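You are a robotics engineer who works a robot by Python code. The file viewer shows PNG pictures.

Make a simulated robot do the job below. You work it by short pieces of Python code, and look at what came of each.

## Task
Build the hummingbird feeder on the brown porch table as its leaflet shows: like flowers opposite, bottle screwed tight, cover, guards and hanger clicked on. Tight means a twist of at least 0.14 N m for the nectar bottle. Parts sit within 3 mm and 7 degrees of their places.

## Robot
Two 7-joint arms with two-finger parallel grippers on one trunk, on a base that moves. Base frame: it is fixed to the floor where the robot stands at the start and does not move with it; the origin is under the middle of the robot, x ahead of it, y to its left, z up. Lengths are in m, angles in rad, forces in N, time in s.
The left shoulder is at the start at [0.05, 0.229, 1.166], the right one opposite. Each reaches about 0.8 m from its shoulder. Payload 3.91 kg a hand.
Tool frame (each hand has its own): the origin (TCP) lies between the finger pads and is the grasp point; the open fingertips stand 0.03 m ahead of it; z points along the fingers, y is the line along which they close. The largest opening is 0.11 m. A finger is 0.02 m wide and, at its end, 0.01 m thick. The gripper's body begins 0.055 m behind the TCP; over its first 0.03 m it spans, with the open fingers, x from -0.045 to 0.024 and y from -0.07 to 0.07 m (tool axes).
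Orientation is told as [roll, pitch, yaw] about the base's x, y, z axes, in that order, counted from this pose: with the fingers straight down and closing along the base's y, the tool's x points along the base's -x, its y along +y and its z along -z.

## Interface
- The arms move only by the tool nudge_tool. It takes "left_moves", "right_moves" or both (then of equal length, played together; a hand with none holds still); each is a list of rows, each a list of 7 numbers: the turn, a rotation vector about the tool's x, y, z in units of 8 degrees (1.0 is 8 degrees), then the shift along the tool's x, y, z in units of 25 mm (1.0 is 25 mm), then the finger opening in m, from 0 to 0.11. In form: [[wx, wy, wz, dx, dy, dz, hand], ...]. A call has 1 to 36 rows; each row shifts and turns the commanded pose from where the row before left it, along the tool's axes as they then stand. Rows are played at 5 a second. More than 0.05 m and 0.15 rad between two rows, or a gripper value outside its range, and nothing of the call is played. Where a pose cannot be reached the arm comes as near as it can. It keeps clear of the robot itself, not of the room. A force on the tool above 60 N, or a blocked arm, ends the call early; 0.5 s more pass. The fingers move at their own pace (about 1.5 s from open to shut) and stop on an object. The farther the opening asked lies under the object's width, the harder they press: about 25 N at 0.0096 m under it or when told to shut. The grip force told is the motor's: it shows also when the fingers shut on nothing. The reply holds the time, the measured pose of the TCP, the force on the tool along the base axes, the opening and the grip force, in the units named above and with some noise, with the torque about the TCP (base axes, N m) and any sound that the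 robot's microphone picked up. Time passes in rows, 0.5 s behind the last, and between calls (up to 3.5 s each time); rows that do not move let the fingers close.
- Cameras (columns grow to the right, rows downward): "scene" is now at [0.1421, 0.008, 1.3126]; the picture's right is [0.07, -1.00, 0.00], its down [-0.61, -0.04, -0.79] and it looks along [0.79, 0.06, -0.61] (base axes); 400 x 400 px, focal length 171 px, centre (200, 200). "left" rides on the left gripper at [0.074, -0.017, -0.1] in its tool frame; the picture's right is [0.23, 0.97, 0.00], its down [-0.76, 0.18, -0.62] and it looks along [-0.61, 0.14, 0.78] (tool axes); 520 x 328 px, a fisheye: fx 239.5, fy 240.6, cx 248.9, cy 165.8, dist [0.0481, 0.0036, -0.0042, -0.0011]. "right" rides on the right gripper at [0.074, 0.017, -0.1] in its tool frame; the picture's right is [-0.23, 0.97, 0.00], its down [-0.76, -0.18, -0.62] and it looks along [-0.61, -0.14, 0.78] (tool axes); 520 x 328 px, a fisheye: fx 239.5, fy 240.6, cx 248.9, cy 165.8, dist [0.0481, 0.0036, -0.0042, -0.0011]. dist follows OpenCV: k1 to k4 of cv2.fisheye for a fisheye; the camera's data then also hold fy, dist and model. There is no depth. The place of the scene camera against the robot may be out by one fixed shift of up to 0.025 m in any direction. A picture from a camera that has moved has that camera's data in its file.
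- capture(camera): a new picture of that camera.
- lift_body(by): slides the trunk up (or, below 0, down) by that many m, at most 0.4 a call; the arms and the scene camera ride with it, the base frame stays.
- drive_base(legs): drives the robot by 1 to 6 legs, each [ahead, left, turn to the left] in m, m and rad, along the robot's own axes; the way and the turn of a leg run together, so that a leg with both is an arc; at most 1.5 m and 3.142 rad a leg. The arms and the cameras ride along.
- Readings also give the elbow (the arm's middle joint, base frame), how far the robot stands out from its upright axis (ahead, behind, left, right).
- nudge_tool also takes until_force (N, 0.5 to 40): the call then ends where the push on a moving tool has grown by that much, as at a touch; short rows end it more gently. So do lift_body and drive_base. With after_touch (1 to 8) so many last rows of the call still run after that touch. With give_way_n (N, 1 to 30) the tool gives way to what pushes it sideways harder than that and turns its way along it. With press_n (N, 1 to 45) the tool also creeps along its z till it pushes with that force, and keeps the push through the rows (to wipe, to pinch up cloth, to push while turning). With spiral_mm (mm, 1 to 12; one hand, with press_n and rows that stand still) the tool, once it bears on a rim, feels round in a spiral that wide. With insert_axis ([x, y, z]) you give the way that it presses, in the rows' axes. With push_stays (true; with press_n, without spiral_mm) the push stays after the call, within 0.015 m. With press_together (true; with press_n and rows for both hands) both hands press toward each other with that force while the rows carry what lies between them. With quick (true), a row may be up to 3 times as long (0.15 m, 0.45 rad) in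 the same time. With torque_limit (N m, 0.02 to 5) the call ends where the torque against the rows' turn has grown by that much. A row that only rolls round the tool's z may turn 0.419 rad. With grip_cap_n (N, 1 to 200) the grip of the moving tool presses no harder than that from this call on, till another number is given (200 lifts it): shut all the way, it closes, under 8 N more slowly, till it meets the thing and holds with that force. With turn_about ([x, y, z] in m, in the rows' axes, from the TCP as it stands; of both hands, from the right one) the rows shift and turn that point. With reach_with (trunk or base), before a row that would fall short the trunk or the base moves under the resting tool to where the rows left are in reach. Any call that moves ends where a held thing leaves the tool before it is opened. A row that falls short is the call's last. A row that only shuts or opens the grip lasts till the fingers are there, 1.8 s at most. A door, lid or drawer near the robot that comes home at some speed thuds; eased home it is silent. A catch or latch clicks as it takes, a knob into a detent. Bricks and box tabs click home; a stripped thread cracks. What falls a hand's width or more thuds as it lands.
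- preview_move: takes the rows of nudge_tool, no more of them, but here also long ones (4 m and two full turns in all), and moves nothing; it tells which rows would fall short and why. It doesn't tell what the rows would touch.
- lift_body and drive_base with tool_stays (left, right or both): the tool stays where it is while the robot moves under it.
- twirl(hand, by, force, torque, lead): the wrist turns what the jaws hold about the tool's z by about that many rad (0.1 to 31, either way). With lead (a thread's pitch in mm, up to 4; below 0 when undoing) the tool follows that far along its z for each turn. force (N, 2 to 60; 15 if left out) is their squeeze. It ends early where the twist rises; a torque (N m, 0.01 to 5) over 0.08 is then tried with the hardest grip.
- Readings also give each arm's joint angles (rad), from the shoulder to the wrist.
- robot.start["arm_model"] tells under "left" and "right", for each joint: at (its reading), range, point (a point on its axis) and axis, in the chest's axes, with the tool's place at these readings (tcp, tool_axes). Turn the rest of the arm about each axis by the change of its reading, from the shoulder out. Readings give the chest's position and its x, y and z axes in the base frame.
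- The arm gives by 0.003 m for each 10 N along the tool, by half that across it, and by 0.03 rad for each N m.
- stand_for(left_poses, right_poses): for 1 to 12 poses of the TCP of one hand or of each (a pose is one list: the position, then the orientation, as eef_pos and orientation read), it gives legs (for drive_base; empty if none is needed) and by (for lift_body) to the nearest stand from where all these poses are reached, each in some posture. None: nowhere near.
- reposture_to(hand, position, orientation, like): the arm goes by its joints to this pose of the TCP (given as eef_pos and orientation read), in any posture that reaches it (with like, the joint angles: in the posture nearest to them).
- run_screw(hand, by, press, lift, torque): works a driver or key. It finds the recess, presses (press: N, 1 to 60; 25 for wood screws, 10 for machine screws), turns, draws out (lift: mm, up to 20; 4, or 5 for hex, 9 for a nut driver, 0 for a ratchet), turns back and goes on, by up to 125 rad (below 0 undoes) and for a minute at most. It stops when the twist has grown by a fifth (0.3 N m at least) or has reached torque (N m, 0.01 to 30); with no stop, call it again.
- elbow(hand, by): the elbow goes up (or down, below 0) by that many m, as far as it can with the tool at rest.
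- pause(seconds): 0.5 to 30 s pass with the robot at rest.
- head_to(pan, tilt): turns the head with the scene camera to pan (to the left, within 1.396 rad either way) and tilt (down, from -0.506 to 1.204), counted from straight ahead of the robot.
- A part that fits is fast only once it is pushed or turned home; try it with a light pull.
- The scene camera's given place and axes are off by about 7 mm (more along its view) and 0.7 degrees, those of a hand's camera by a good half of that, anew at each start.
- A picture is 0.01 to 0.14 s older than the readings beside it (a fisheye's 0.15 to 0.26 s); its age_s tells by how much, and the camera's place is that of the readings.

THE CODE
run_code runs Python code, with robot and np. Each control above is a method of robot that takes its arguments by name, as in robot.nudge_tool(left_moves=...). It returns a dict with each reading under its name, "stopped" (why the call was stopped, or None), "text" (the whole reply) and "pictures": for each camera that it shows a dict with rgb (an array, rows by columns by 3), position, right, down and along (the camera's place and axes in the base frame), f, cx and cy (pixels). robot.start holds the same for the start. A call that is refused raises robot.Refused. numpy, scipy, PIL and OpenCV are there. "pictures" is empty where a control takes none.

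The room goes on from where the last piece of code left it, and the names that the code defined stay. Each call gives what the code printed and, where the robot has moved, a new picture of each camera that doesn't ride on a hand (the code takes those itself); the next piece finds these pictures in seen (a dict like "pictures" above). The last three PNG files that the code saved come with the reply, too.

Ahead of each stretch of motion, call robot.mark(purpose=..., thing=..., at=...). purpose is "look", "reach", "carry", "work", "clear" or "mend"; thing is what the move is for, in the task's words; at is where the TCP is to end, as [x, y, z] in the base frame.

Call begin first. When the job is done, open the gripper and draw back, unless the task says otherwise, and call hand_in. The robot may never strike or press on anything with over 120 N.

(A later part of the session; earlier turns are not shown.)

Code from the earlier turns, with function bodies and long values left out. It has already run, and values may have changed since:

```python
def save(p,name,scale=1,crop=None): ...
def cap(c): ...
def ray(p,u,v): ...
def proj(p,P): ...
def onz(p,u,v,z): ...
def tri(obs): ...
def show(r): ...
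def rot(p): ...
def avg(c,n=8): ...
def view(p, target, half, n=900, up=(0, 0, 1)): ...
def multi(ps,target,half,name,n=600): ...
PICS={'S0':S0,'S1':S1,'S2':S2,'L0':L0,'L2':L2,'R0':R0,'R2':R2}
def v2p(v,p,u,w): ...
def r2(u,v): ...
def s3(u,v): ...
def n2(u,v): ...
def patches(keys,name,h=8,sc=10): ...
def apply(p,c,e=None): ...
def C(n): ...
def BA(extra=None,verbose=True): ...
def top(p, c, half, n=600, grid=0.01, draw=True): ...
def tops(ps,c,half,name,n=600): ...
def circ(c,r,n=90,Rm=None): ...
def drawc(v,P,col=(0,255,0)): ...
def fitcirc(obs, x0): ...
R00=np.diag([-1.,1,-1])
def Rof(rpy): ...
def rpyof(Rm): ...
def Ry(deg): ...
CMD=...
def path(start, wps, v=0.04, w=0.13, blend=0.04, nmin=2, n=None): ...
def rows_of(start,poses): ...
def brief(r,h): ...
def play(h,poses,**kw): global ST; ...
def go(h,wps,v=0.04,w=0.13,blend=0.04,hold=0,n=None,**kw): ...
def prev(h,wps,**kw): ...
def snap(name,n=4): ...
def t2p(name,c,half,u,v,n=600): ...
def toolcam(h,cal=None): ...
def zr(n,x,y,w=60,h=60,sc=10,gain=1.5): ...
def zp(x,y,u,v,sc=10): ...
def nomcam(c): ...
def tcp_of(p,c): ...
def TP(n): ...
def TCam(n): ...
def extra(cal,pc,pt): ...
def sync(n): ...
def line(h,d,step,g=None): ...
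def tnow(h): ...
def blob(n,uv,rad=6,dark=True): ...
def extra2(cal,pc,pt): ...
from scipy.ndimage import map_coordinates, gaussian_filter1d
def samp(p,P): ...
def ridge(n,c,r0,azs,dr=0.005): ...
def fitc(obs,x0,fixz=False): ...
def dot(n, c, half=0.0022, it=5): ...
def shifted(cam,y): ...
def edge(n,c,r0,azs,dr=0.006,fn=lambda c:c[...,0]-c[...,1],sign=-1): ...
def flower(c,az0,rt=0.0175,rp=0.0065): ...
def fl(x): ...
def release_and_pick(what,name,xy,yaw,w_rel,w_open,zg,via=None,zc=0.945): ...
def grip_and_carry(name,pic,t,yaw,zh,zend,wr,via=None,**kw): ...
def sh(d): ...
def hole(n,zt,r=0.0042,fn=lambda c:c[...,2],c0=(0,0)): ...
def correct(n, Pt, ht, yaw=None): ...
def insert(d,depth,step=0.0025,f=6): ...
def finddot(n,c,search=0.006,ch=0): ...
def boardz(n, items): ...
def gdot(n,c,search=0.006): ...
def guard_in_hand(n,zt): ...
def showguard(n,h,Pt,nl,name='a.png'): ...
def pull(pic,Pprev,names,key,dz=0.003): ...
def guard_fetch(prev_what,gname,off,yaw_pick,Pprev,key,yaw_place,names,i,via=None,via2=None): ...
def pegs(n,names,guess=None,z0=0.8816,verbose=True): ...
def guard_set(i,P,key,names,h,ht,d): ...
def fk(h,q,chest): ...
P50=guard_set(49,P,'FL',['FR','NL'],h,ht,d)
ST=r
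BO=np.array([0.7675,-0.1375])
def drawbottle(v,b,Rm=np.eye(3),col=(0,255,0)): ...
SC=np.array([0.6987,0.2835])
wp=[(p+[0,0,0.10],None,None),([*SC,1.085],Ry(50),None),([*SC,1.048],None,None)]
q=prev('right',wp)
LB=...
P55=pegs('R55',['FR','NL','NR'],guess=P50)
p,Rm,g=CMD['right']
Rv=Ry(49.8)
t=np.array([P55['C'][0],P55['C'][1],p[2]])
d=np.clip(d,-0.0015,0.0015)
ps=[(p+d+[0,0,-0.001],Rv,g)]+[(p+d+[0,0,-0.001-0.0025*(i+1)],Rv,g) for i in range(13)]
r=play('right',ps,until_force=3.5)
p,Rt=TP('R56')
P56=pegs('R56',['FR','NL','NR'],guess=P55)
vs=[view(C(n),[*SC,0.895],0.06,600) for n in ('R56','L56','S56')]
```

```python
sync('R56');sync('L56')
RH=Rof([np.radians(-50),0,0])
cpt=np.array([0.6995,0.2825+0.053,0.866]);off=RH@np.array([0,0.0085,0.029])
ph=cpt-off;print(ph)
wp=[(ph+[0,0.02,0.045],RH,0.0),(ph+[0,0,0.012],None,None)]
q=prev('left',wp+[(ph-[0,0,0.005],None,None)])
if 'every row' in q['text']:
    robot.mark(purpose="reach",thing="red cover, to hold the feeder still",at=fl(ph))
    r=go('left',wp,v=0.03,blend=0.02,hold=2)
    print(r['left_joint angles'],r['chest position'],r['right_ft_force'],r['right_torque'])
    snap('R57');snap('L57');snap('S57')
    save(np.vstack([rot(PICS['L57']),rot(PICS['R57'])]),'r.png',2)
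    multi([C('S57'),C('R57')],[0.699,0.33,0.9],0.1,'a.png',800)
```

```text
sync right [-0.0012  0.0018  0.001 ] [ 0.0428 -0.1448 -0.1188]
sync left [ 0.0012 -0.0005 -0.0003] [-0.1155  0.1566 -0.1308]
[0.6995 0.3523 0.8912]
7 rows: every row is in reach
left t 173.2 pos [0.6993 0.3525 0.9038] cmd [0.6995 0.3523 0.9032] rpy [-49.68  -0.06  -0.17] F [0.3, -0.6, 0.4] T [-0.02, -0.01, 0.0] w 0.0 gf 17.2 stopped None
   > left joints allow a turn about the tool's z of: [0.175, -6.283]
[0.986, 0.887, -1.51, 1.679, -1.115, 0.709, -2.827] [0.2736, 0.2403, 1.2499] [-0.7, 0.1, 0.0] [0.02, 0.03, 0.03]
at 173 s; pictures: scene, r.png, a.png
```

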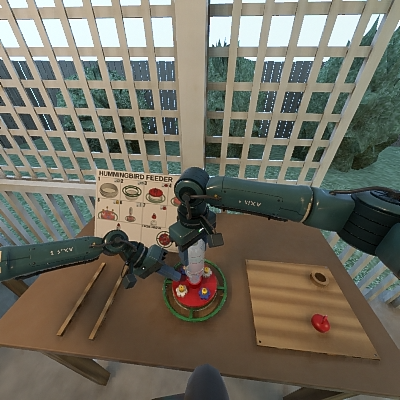

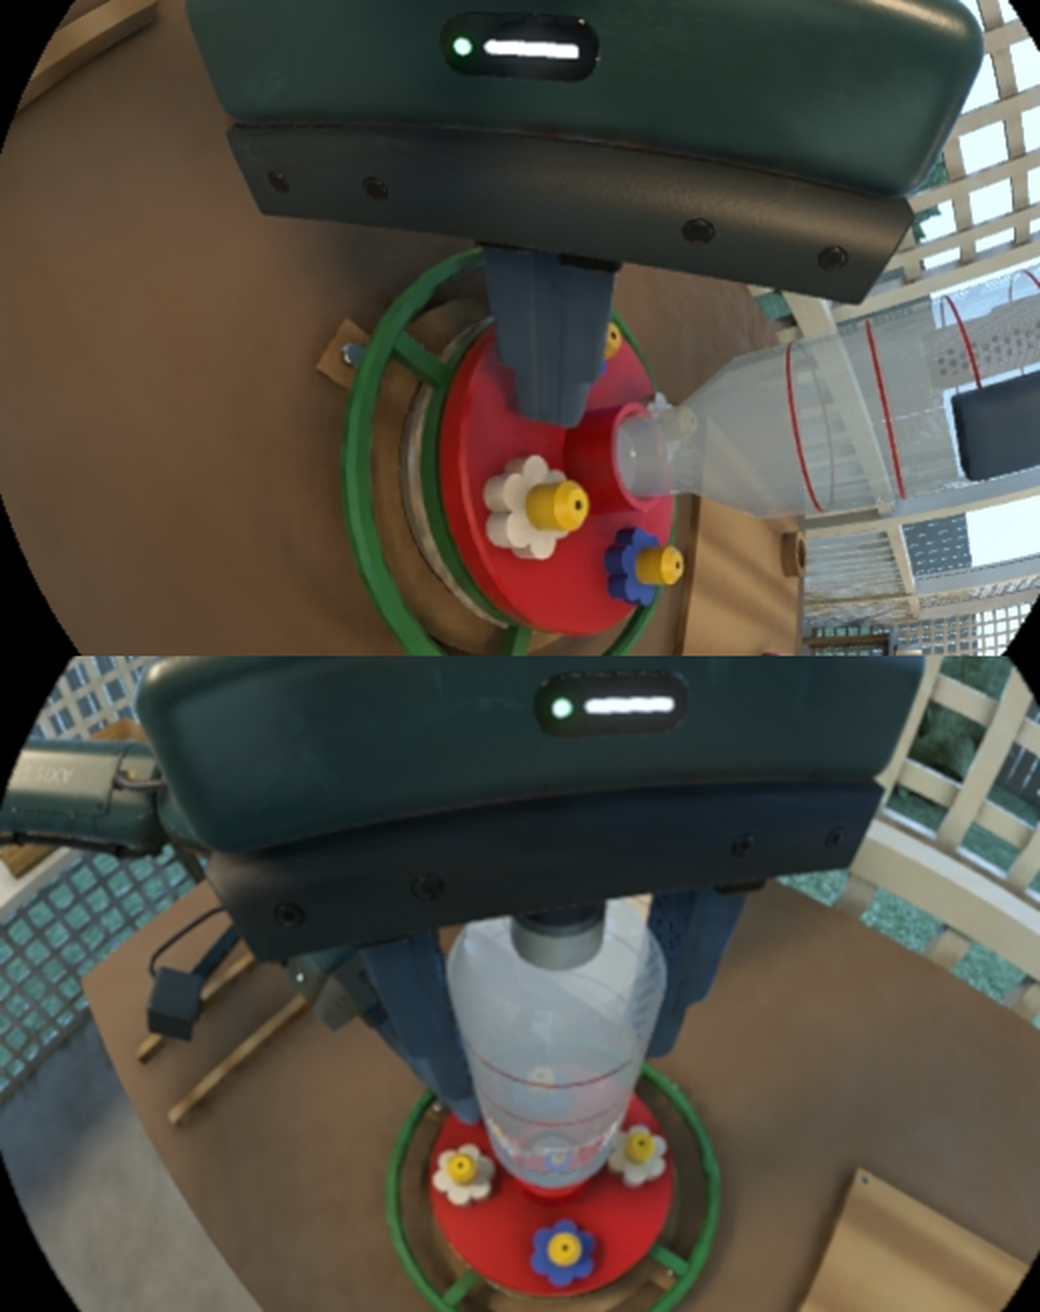

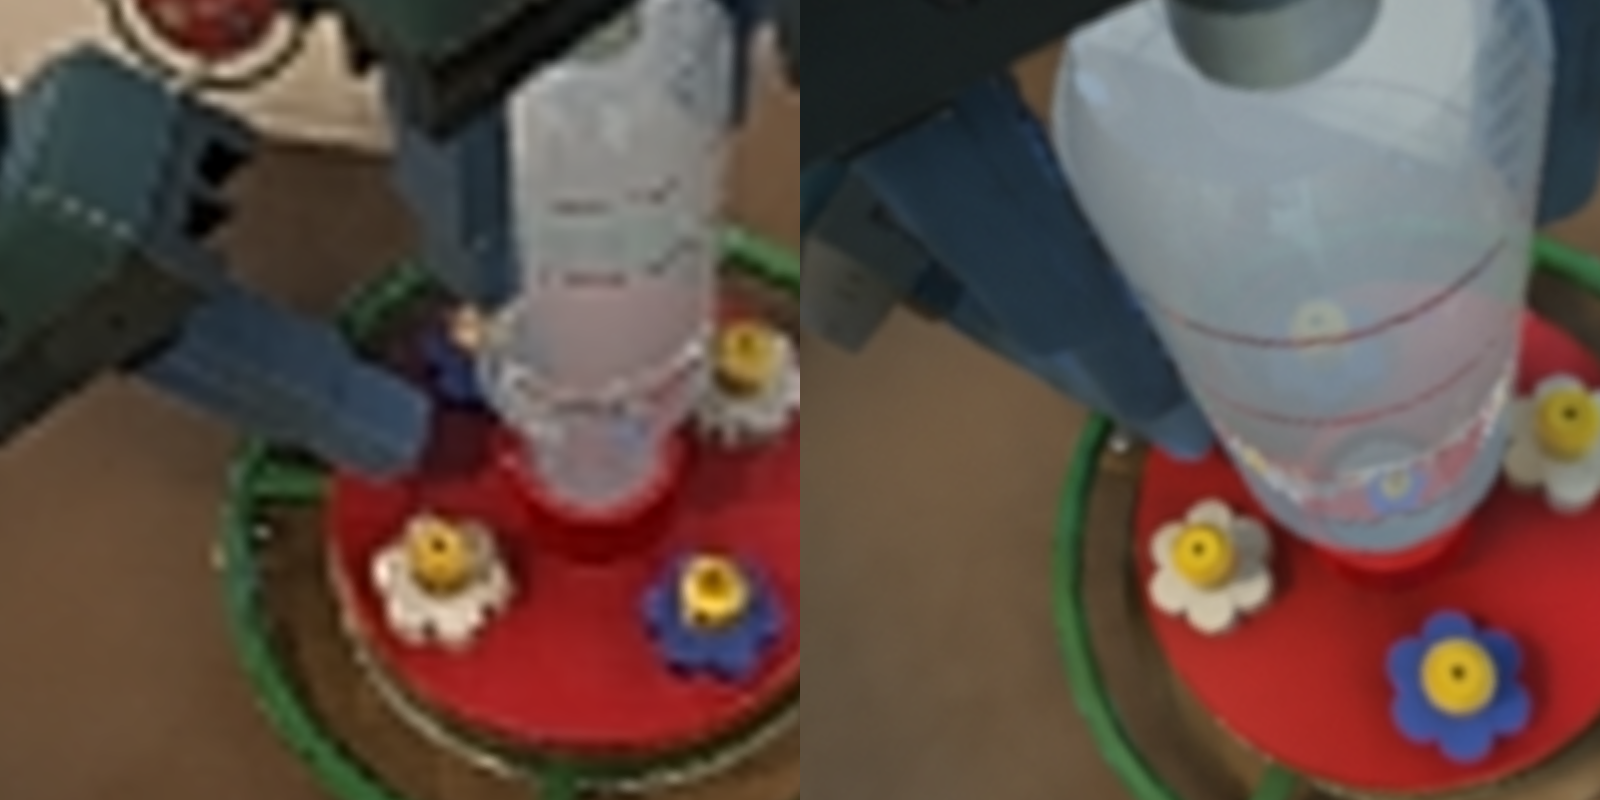

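```python
P57=pegs('L57',['NL','NR'],guess=P56);print(TP('L57')[0])
robot.mark(purpose="work",thing="red cover, to hold the feeder still",at=fl(ph))
r=play('left',line('left',[0,0,-0.02],0.0025),until_force=4)
ax=RH.T@np.array([0,0,-1.0])
if r['stopped']:
    try:
        r=play('left',[tuple(CMD['left'])]*5,press_n=10,insert_axis=fl(ax),push_stays=True)
    except robot.Refused as e: print('refused',e)
print(r['right_ft_force'],r['right_torque'])
snap('L58');snap('R58');save(rot(PICS['L58']),'r.png',2)
P58=pegs('L58',['NL','NR'],guess=P56);print(TP('L58')[0])
P58r=pegs('R58',['FR','NL','NR'],guess=P56);p,Rt=TP('R58');print(p,Rt.T@(P58r['C']-p))
q=robot.preview_move(right_moves=[[0,0,0.3/np.radians(8),0,0,0.0002/0.025,0.048]]*18);print(q['text'])
```

```text
L57 centre [0.7009 0.2813 0.8832] rot -1.51 res [-0.1 -0.2  0.2  0.3  1.1 -1. ]
[0.6999 0.3527 0.9036]
left t 175.0 pos [0.6993 0.3509 0.893 ] cmd [0.6993 0.3509 0.893 ] rpy [-49.68  -0.06  -0.06] F [-0.5, -0.8, 0.4] T [0.01, 0.02, 0.0] w 0.0 gf 17.5 stopped stopped in row 7 (left hand): the force on the tool changed by as much as was asked; the commanded pose now lies on the row's line, as far along as the tool got
   > left joints allow a turn about the tool's z of: [0.175, -6.283]
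   > stopped in row 7 (left hand): the force on the tool changed by as much as was asked; the commanded pose now lies on the row's line, as far along as the tool got
left t 176.3 pos [0.6989 0.3518 0.8914] cmd [0.6989 0.3518 0.8914] rpy [-50.19  -0.11  -0.23] F [-2.1, 0.7, 9.3] T [-0.08, 0.04, -0.05] w 0.0 gf 17.8 stopped None
   > left joints allow a turn about the tool's z of: [0.175, -6.283]
[-0.6, 0.1, -0.9] [-0.02, 0.0, -0.05]
L58 centre [0.6995 0.2828 0.8828] rot -1.52 res [ 0.  -0.2  0.1  0.3  0.8 -1. ]
[0.6986 0.3533 0.8913]
R58 centre [0.7003 0.2815 0.8824] rot -1.37 res [ 0.3  0.  -0.1 -0.1 -0.2 -0.   0.5 -0.7]
[0.6997 0.2815 1.0273] [-0.0002 -0.0004  0.1449]
every row is in reach
at 176 s; pictures: scene, r.png
```

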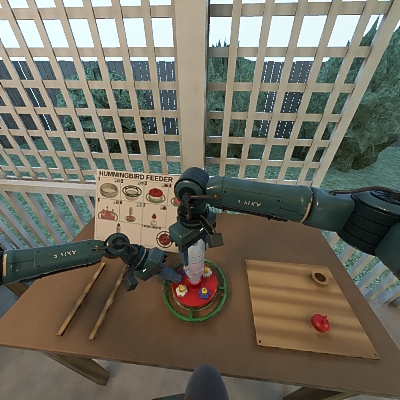

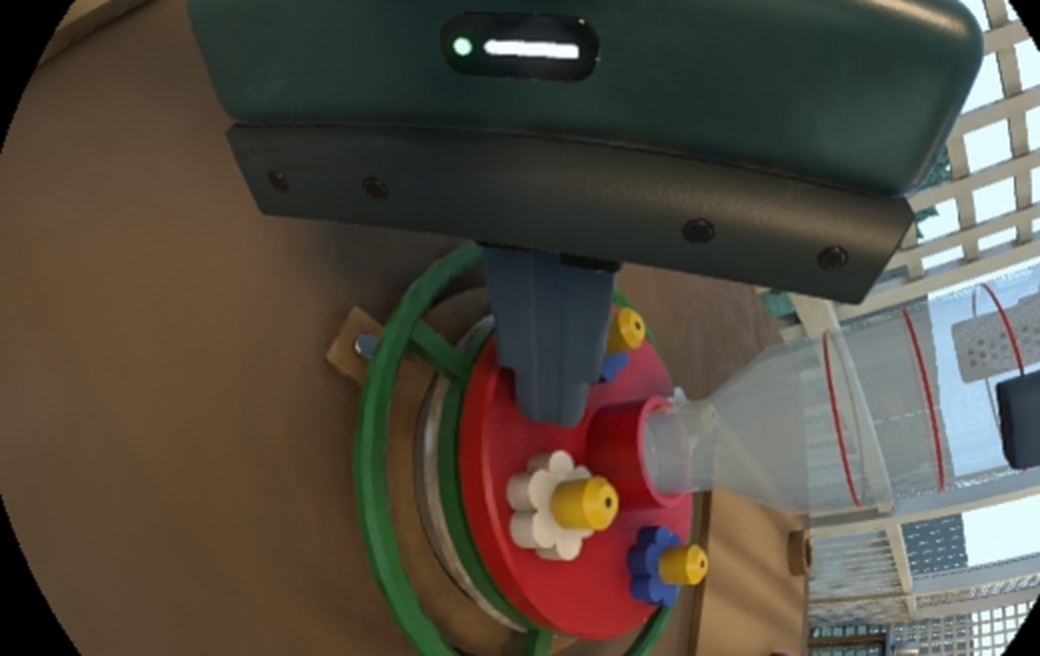

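```python
robot.mark(purpose="work",thing="nectar bottle",at=[0.699,0.282,1.022])
TURN=0
def screw(steps,g=0.051,**kw):
    global ST,TURN
    j0=ST['right_joint angles'][6]
    r=robot.nudge_tool(right_moves=[[0,0,float(s/np.radians(8)),0,0,0,g] for s in steps],**kw);ST=r
    CMD['right']=[np.array(r['right_eef_pos'],float),Rof(r['right_orientation']),g];brief(r,'right')
    TURN+=r['right_joint angles'][6]-j0
    print('turned',round(TURN,3),'j7',r['right_joint angles'][6],'left F',r['left_ft_force'],r['left_torque']);return r
def look(i):
    snap(f'L{i}');snap(f'R{i}')
    P=pegs(f'L{i}',['NL','NR'],guess=P58);p,Rt=TP(f'R{i}');print(p,np.degrees(rpyof(Rt)))
    save(np.vstack([rot(PICS[f'L{i}']),rot(PICS[f'R{i}'])]),'r.png',2)
r=screw([0.05,0.1,0.15]+[0.2]*15+[0.15,0.1],press_n=3,torque_limit=0.1)
look(59)
```

```text
right t 180.7 pos [0.6991 0.2806 1.0245] cmd [0.6991 0.2806 1.0245] rpy [   0.17    0.   -153.55] F [0.6, -0.9, 1.3] T [0.04, 0.02, 0.03] w 0.0553 gf 10.4 stopped None
   > right joints allow a turn about the tool's z of: [2.094, -3.84]
turned 3.521 j7 0.915 left F [-2.0, 0.5, 9.5] [-0.14, 0.04, -0.03]
L59 centre [0.6994 0.2825 0.8828] rot -1.85 res [ 0.1 -0.3 -0.   0.5  0.8 -1.7]
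[0.6983 0.2818 1.0248] [   0.1575   -0.0422 -153.5003]
at 181 s; pictures: scene, r.png
```

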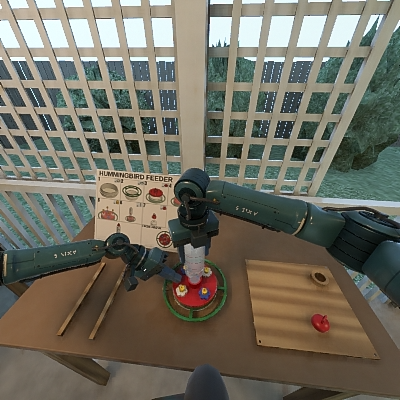

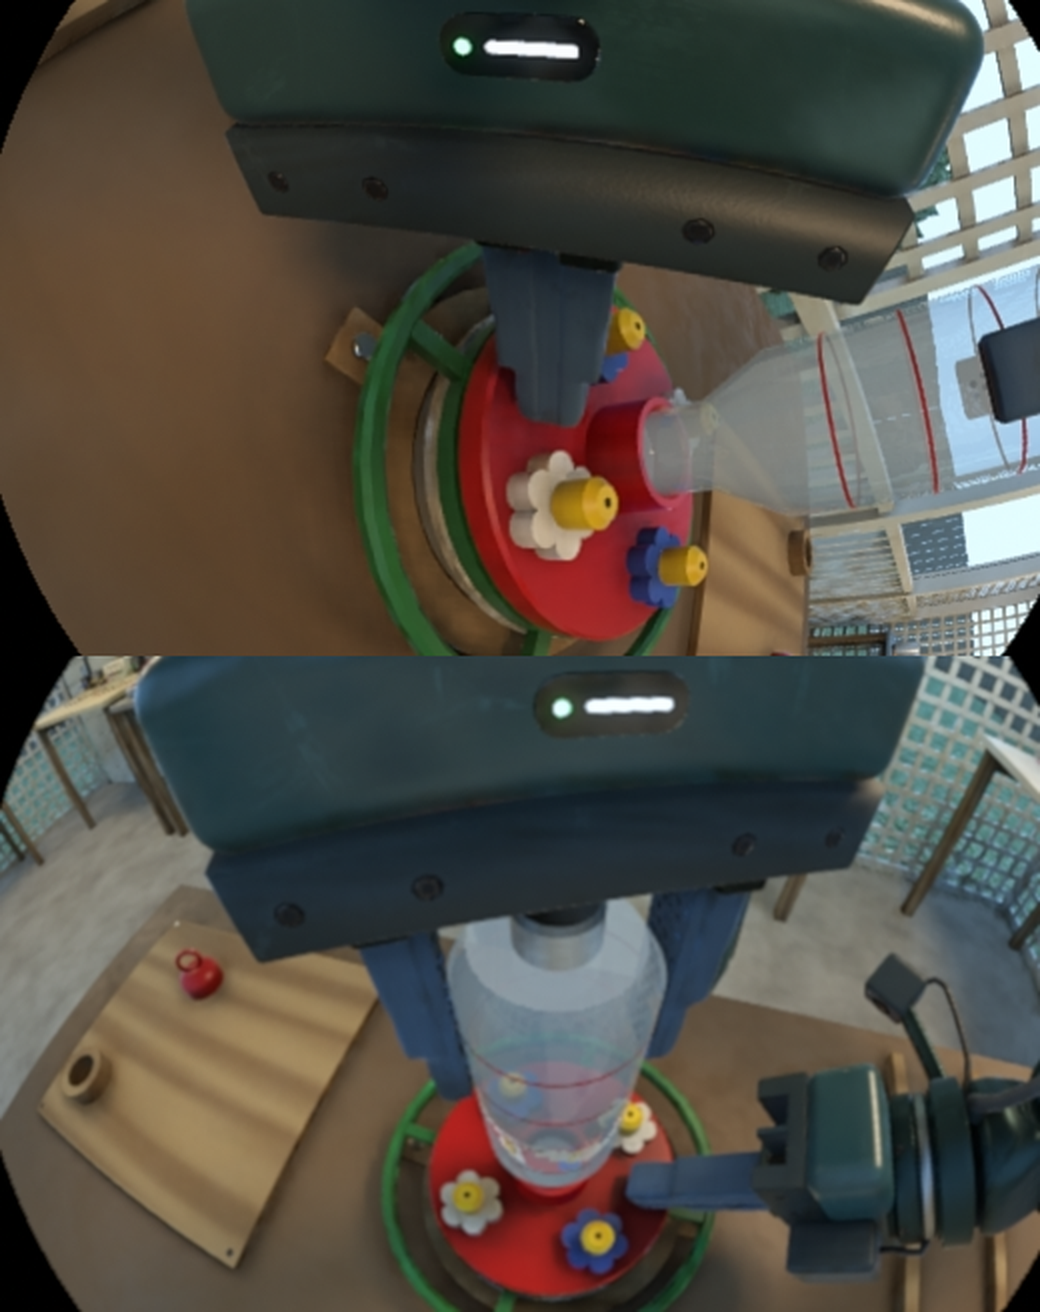

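```python
def linez(n,P,z0):
    # height of a red line on the bottle, on the side that faces the camera, over the pegs' tops
    cam=C(n);c=P['C'];a=np.arctan2(*(cam['position']-c)[[1,0]]);zs=np.arange(z0-0.012,z0+0.012,0.0001);out=[]
    for da in (-0.5,0,0.5):
        col,_=samp(cam,np.stack([np.full_like(zs,c[0]+0.028*np.cos(a+da)),np.full_like(zs,c[1]+0.028*np.sin(a+da)),zs],1))
        out.append(zs[gaussian_filter1d(col[:,0]-col[:,1],4).argmax()]-c[2])
    return np.mean(out).round(5)
r=screw([0.06,0.1]+[0.13]*12+[0.1,0.06],press_n=3,torque_limit=0.1)
look(60)
print([linez(n,pegs(n,['NL','NR'],guess=P58,verbose=False),0.947) for n in ('L58','L59','L60')])
```

```text
right t 184.3 pos [0.699  0.2805 1.024 ] cmd [0.699  0.2805 1.024 ] rpy [-0.06  0.11 98.66] F [1.9, 0.2, 1.5] T [0.01, 0.06, 0.07] w 0.0553 gf 10.3 stopped None
   > right joints allow a turn about the tool's z of: [0.349, -5.76]
turned 5.358 j7 2.752 left F [-2.1, 0.9, 10.8] [-0.14, 0.03, -0.05]
L60 centre [0.6995 0.2827 0.8829] rot -1.81 res [ 0.1 -0.3 -0.   0.4  0.9 -1.6]
[0.6972 0.2829 1.0235] [-0.0891  0.0613 98.6273]
[np.float64(0.07046), np.float64(0.06882), np.float64(0.06781)]
at 184 s; pictures: scene, r.png
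```

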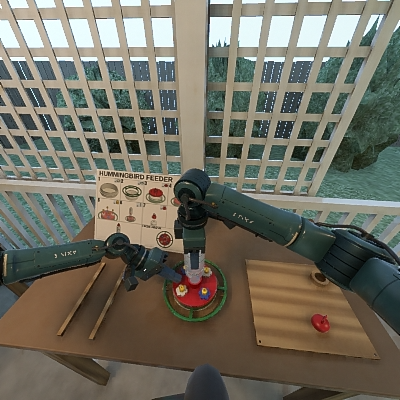

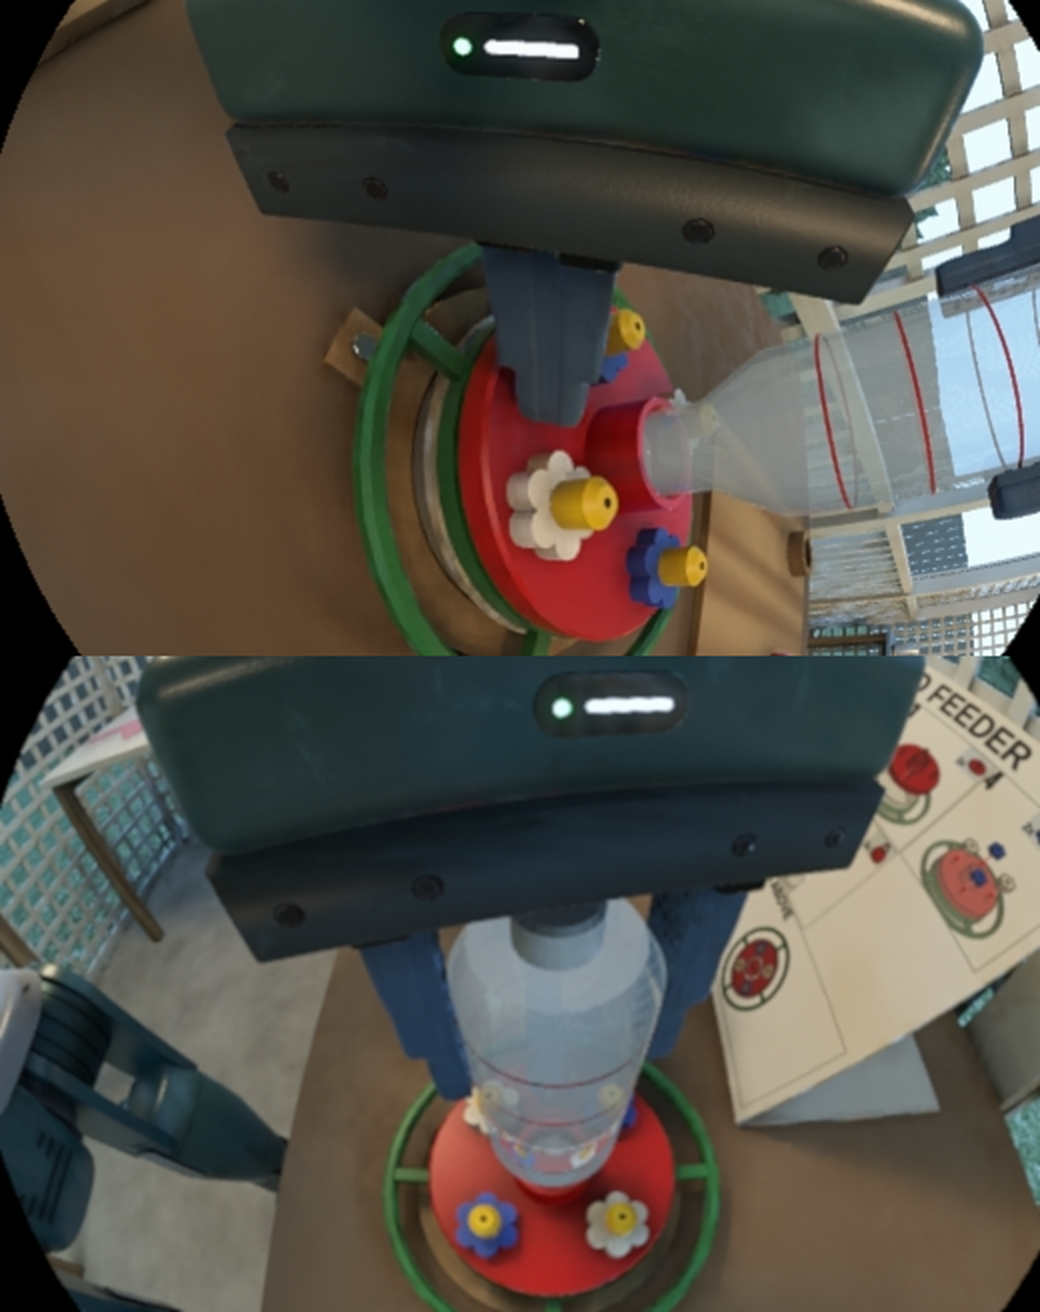

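```python
T0=TURN
rows=[[0,0,0,0,0,0,0.068]]*2+[[0,0,float(-s/np.radians(8)),0,0,0,0.068] for s in [0.15,0.3]+[0.4]*8+[0.3,0.15]]+[[0,0,0,0,0,0,0.051]]*3
r=robot.nudge_tool(right_moves=rows);ST=r;brief(r,'right');print(r['left_ft_force'])
if not r['stopped']:
    r=screw([0.05,0.08]+[0.1]*20,press_n=3,torque_limit=0.1)
look(61)
print([linez(n,pegs(n,['NL','NR'],guess=P58,verbose=False),0.947) for n in ('L60','L61')])
```

```text
right t 188.6 pos [0.6989 0.2814 1.0235] cmd [0.699  0.2805 1.024 ] rpy [ -0.11   0.   -26.18] F [-0.4, 0.9, -0.5] T [-0.02, -0.02, 0.01] w 0.055 gf 9.8 stopped None
   > right joints allow a turn about the tool's z of: [4.363, -1.745]
[1.1, -0.8, 9.7]
right t 193.4 pos [0.7    0.2808 1.0214] cmd [0.7    0.2808 1.0214] rpy [   0.06    0.11 -148.45] F [3.7, 0.5, 2.5] T [0.03, 0.02, 0.05] w 0.055 gf 9.8 stopped None
   > right joints allow a turn about the tool's z of: [2.269, -3.84]
turned 7.482 j7 0.845 left F [-0.6, 0.0, 10.3] [-0.21, 0.02, 0.0]
L61 centre [0.7002 0.2792 0.8823] rot -2.13 res [ 0.2 -0.4 -0.2  0.6  0.5 -2.3]
[0.6979 0.2822 1.0228] [   0.2289   -0.0017 -148.3369]
[np.float64(0.06781), np.float64(0.06687)]
at 193 s; pictures: scene, r.png
```

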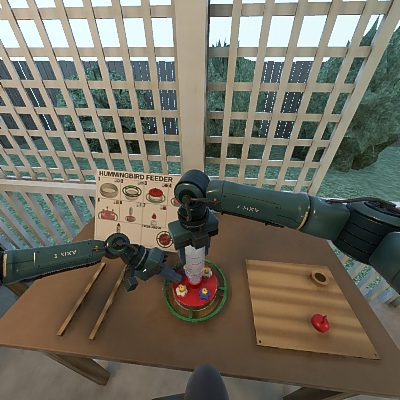

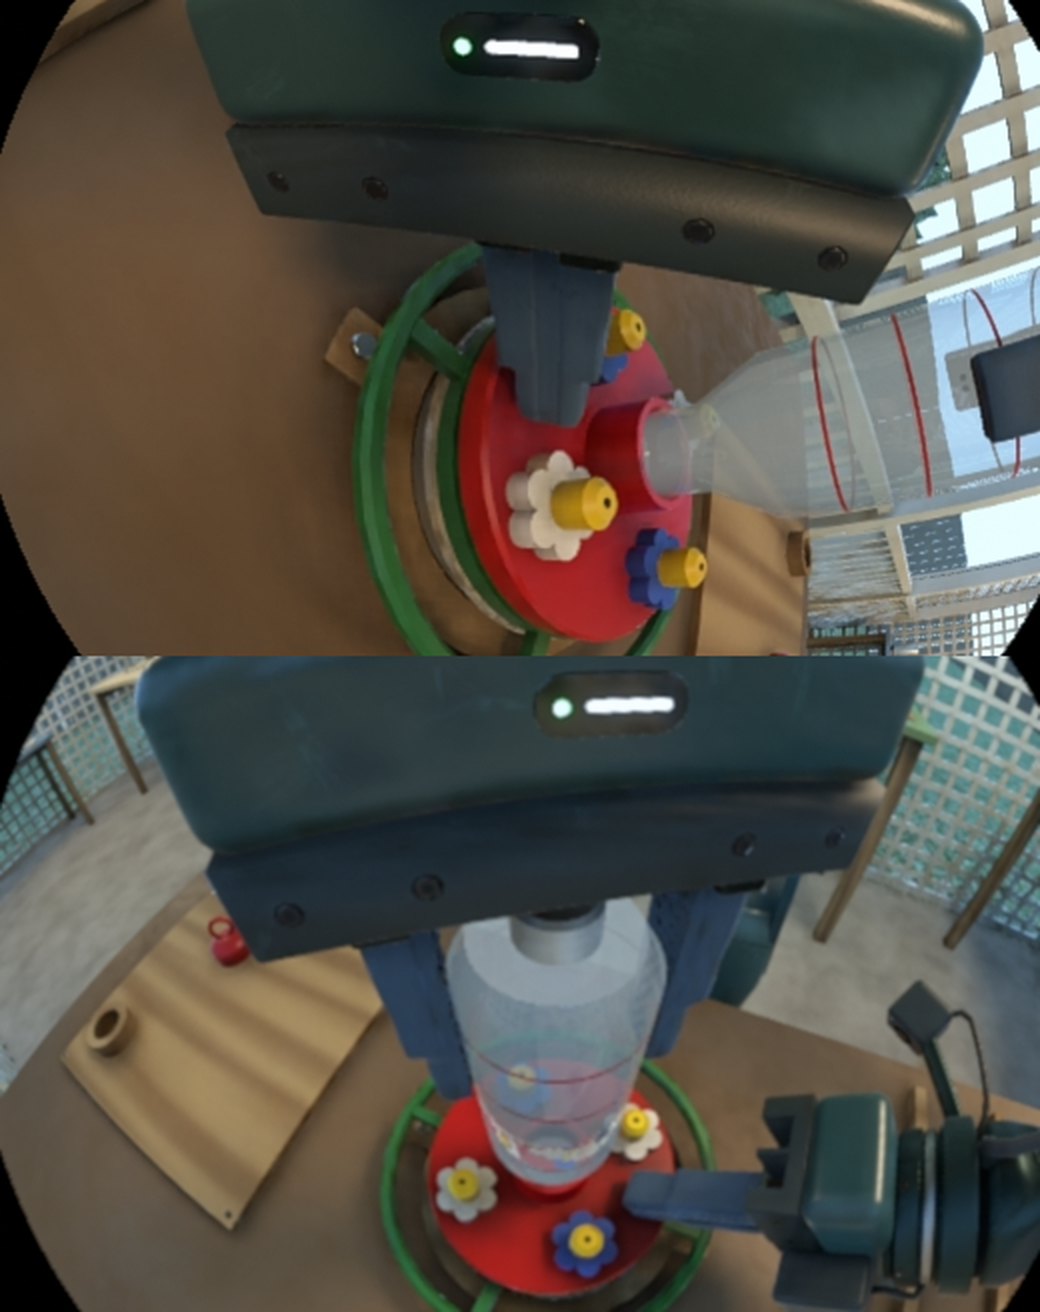

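```python
r=screw([0.05,0.08]+[0.1]*18+[0.05],press_n=3,torque_limit=0.1)
look(62)
print([linez(n,pegs(n,['NL','NR'],guess=P58,verbose=False),0.947) for n in ('L61','L62')])
```

```text
right t 197.9 pos [0.6998 0.2808 1.021 ] cmd [0.6998 0.2808 1.021 ] rpy [ 0.    0.17 98.32] F [-0.9, -0.5, 2.2] T [-0.03, 0.05, 0.05] w 0.055 gf 9.9 stopped None
   > right joints allow a turn about the tool's z of: [0.349, -5.76]
turned 9.43 j7 2.793 left F [0.5, -1.3, 9.2] [-0.19, 0.02, -0.07]
L62 centre [0.6999 0.2796 0.8826] rot -2.26 res [ 0.2 -0.5 -0.2  0.7  0.6 -2.5]
[0.6976 0.2819 1.0211] [-0.0647  0.0994 98.2839]
[np.float64(0.06687), np.float64(0.0658)]
at 198 s; pictures: scene, r.png
```

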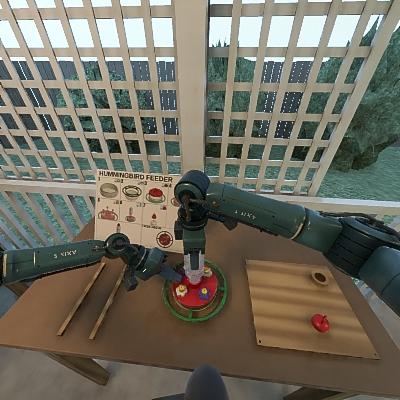

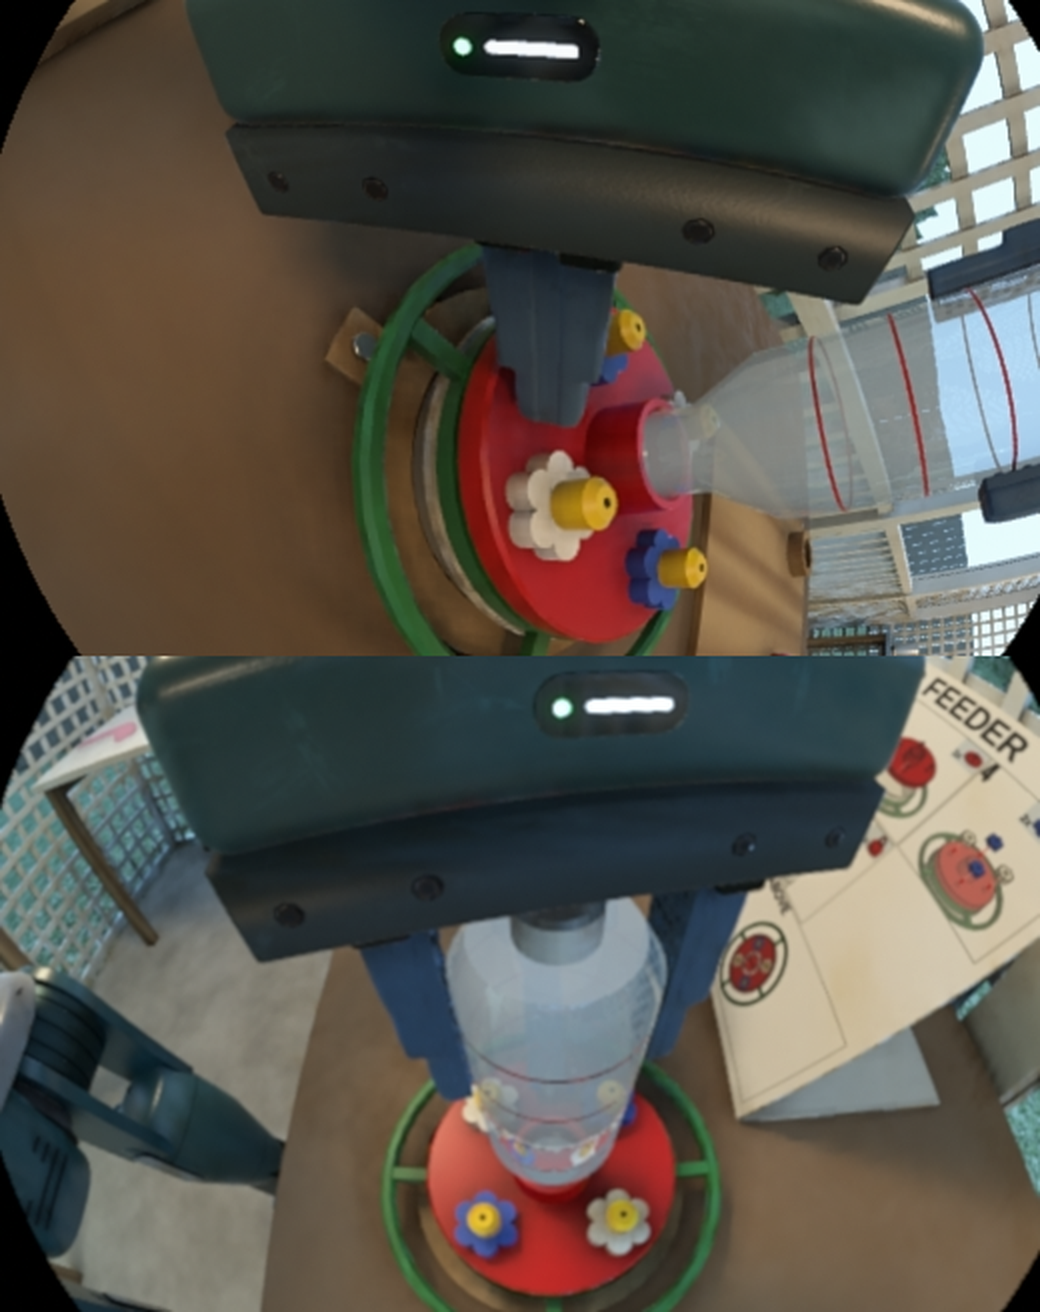

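```python
rows=[[0,0,0,0,0,0,0.068]]*2+[[0,0,float(-s/np.radians(8)),0,0,0,0.068] for s in [0.15,0.3]+[0.4]*10+[0.3,0.15]]+[[0,0,0,0,0,0,0.051]]*3
r=robot.nudge_tool(right_moves=rows);ST=r;brief(r,'right');print(r['left_ft_force'])
if not r['stopped']:
    r=screw([0.05,0.08]+[0.11]*33+[0.06],press_n=3,torque_limit=0.1)
look(63)
print([linez(n,pegs(n,['NL','NR'],guess=P58,verbose=False),0.947) for n in ('L62','L63')])
```

```text
right t 202.9 pos [0.6987 0.2808 1.0198] cmd [0.6998 0.2808 1.021 ] rpy [ 0.11 -0.11 18.91] F [0.5, 0.8, 0.2] T [0.03, -0.06, -0.01] w 0.0549 gf 10.0 stopped None
   > right joints allow a turn about the tool's z of: [5.236, -0.873]
[-0.8, 0.8, 9.8]
right t 210.5 pos [0.6994 0.281  1.0181] cmd [0.6994 0.281  1.0181] rpy [  0.17  -0.06 160.26] F [-1.4, 0.3, 2.2] T [0.01, 0.04, 0.0] w 0.0549 gf 9.1 stopped None
   > right joints allow a turn about the tool's z of: [1.396, -4.712]
turned 13.222 j7 1.733 left F [0.8, -0.1, 9.4] [-0.16, -0.01, -0.01]
L63 centre [0.7001 0.2824 0.8845] rot -2.33 res [ 0.1 -0.5  0.1  0.7  1.9 -2.7]
[0.6987 0.2812 1.018 ] [  0.2718  -0.0311 160.2509]
[np.float64(0.0658), np.float64(0.06414)]
at 210 s; pictures: scene, r.png
```

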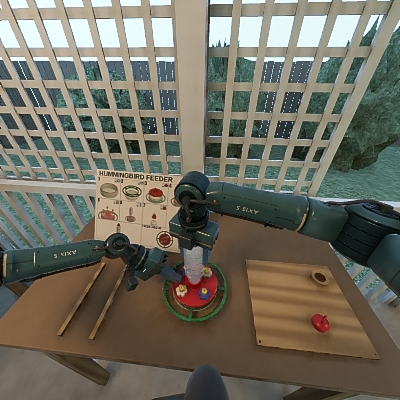

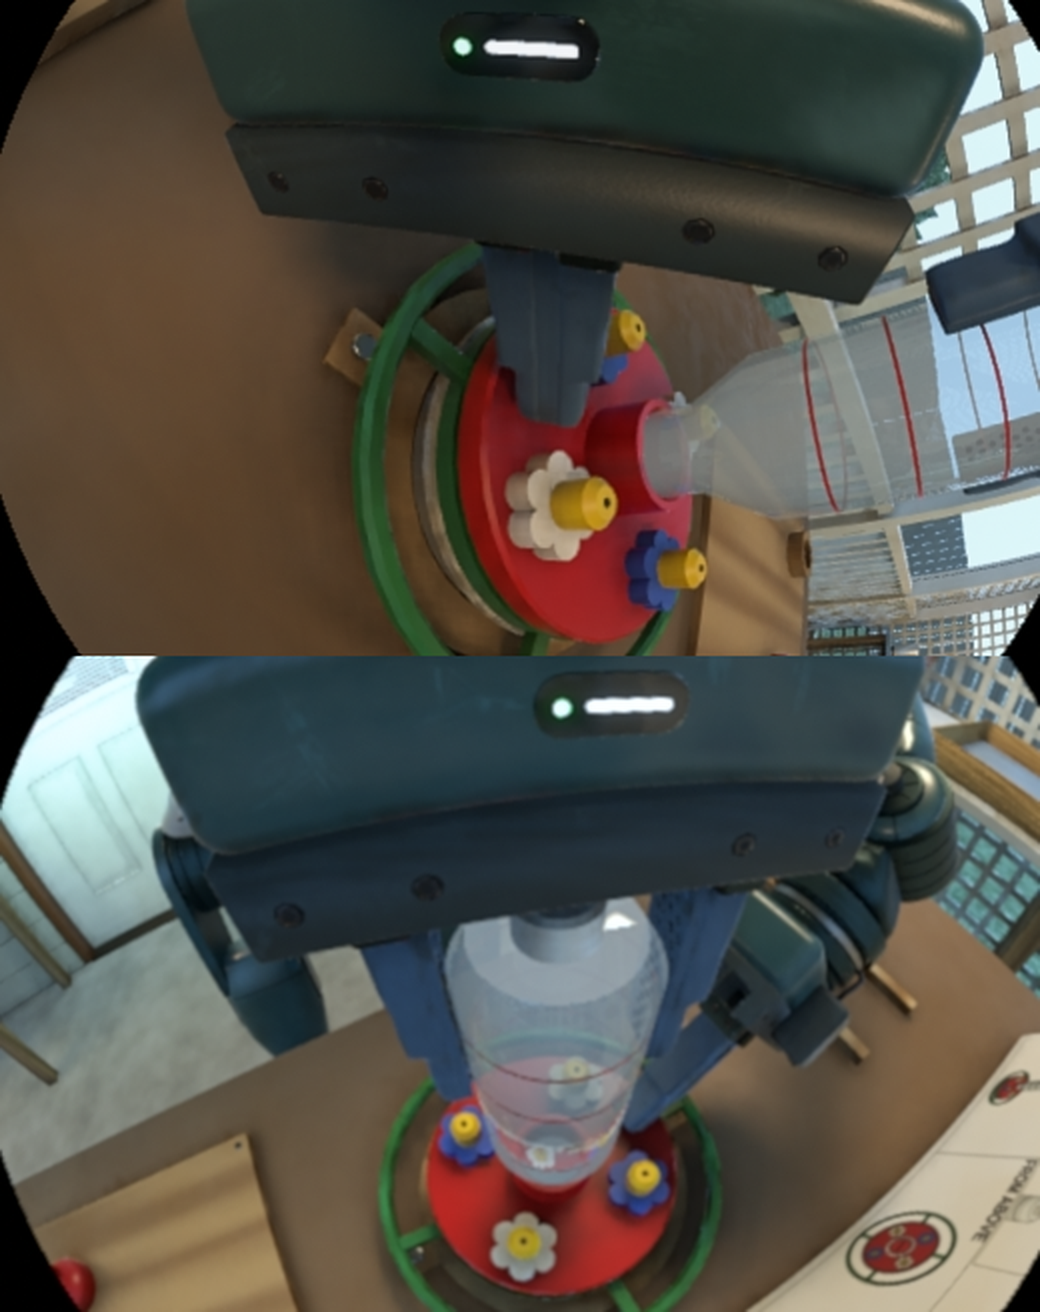

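```python
ROT=-2.3
r=screw([0.05,0.08]+[0.1]*9+[0.05],press_n=3,torque_limit=0.1)
look(64)
print([linez(n,pegs(n,['NL','NR'],guess=P58,verbose=False),0.947) for n in ('L63','L64')])
multi([C('L58'),C('L64')],[0.699,0.282,0.895],0.04,'a.png',800);
```

```text
right t 213.2 pos [0.6994 0.281  1.0176] cmd [0.6994 0.281  1.0176] rpy [ 0.23  0.06 98.38] F [-0.8, 0.0, 1.5] T [-0.03, 0.06, 0.0] w 0.0549 gf 10.1 stopped None
   > right joints allow a turn about the tool's z of: [0.349, -5.76]
turned 14.289 j7 2.8 left F [0.2, -1.2, 9.7] [-0.17, -0.04, 0.02]
L64 centre [0.7001 0.282  0.8842] rot -2.4 res [-0.2 -0.1  0.5  0.1  1.7 -0.2]
[0.6988 0.2817 1.0169] [ 0.1641  0.1209 98.2787]
[np.float64(0.06424), np.float64(0.06377)]
at 213 s; pictures: scene, r.png, a.png
```

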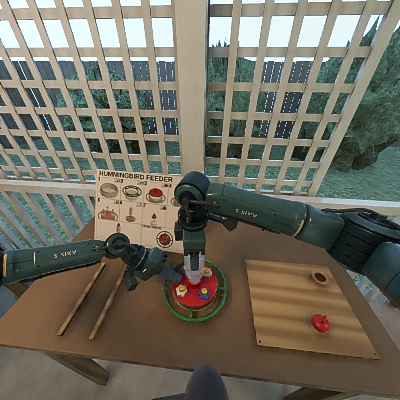

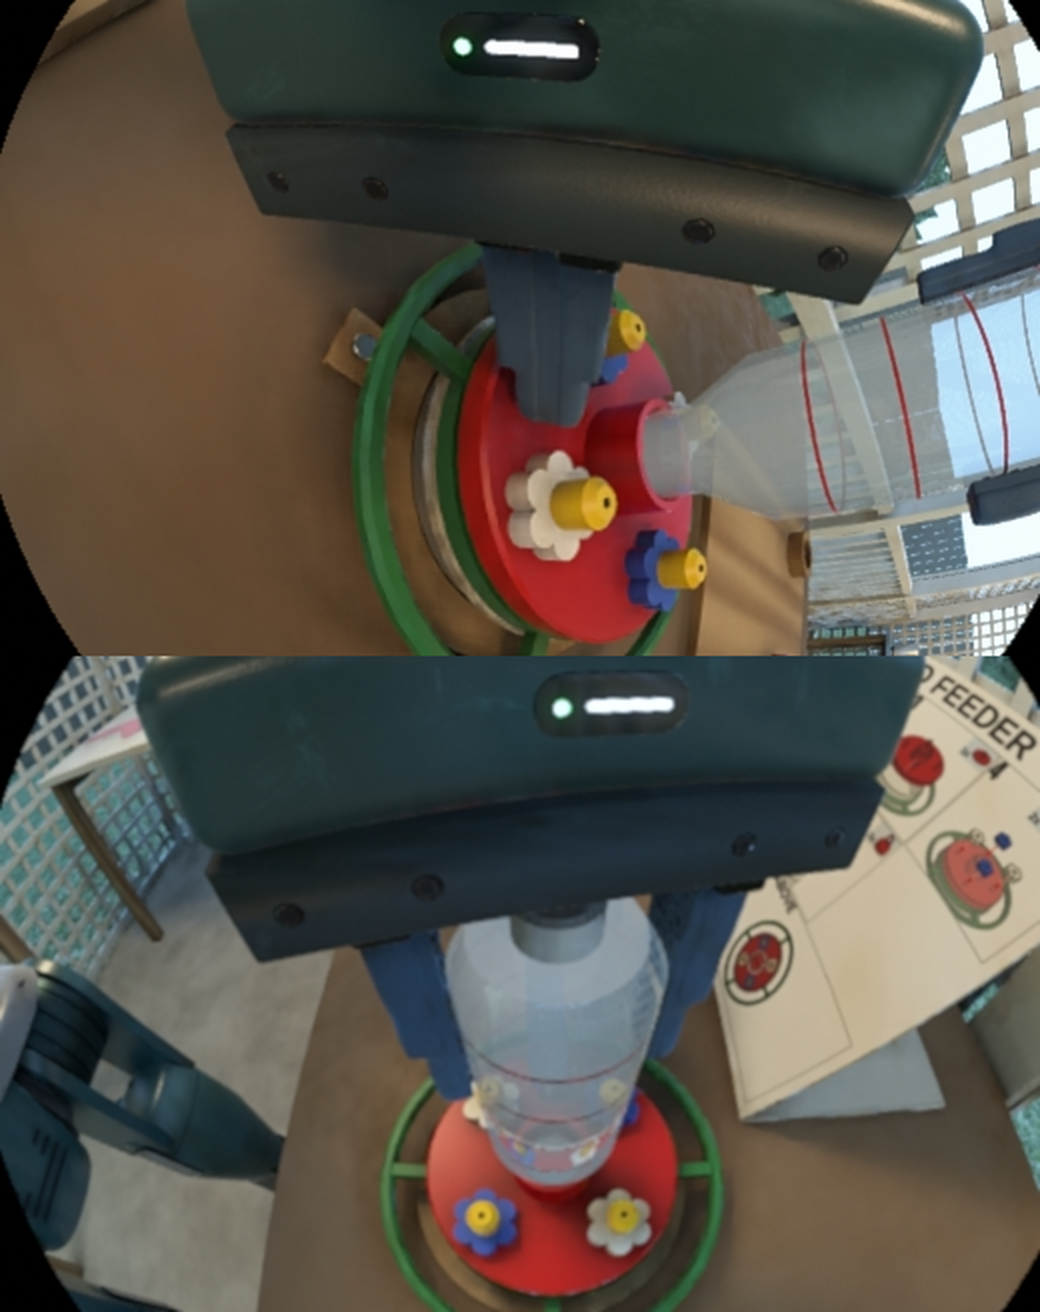

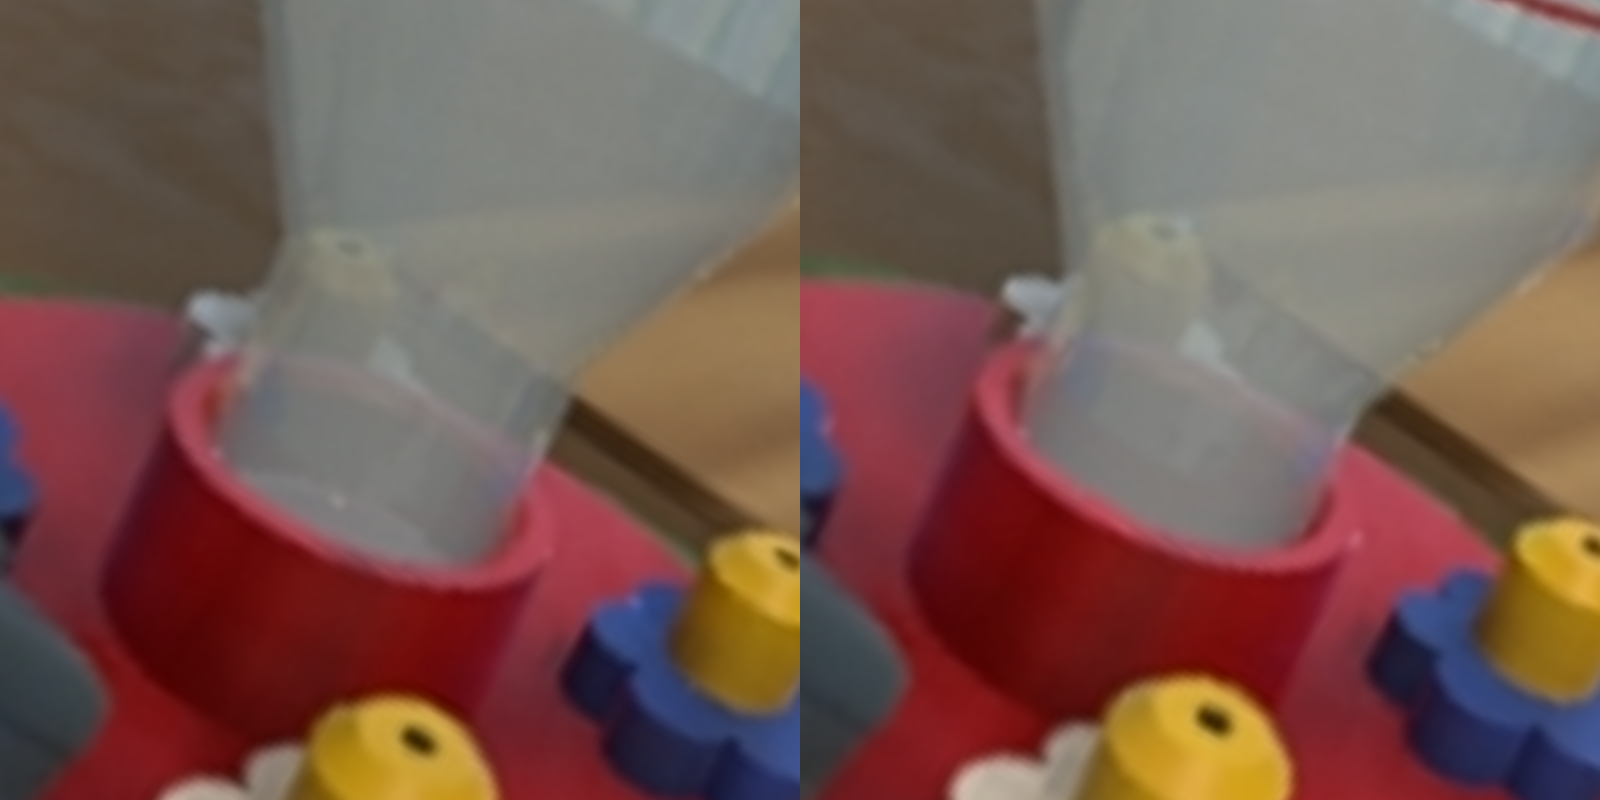

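```python
rows=[[0,0,0,0,0,0,0.068]]*2+[[0,0,float(-s/np.radians(8)),0,0,0,0.068] for s in [0.2,0.3]+[0.41]*11+[0.3,0.15]]+[[0,0,0,0,0,0,0.051]]*3
r=robot.nudge_tool(right_moves=rows);ST=r;brief(r,'right');print(r['left_ft_force'])
if not r['stopped']:
    r=screw([0.05,0.08]+[0.11]*33+[0.06],press_n=3,torque_limit=0.1)
look(65)
print([linez(n,pegs(n,['NL','NR'],guess=P58,verbose=False),0.947) for n in ('L64','L65')])
```

```text
right t 218.1 pos [0.6995 0.2811 1.0163] cmd [0.6994 0.281  1.0176] rpy [ 0.   -0.23 51.34] F [0.0, 0.7, 0.7] T [-0.03, 0.02, 0.06] w 0.0545 gf 8.2 stopped None
   > right joints allow a turn about the tool's z of: [5.76, -0.349]
[-0.2, -0.9, 8.5]
right t 221.0 pos [0.6992 0.2795 1.0156] cmd [0.6992 0.2795 1.0156] rpy [ -0.06  -0.17 -10.71] F [0.6, 0.5, 0.0] T [0.02, -0.03, -0.12] w 0.0536 gf 6.5 stopped stopped in row 12 (right hand): the torque grew by the amount asked; the commanded pose is now the measured one
   > right joints allow a turn about the tool's z of: [4.538, -1.396]
   > stopped in row 12 (right hand): the torque grew by the amount asked; the commanded pose is now the measured one
turned 15.373 j7 -1.541 left F [-0.1, -0.9, 9.8] [-0.16, 0.0, 0.01]
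L65 centre [0.7002 0.282  0.8842] rot -2.52 res [-0.2 -0.1  0.4  0.2  1.8 -0.4]
[0.6989 0.2818 1.0175] [ -0.0541  -0.2596 -10.856 ]
[np.float64(0.06377), np.float64(0.0633)]
at 221 s; pictures: scene, r.png
```

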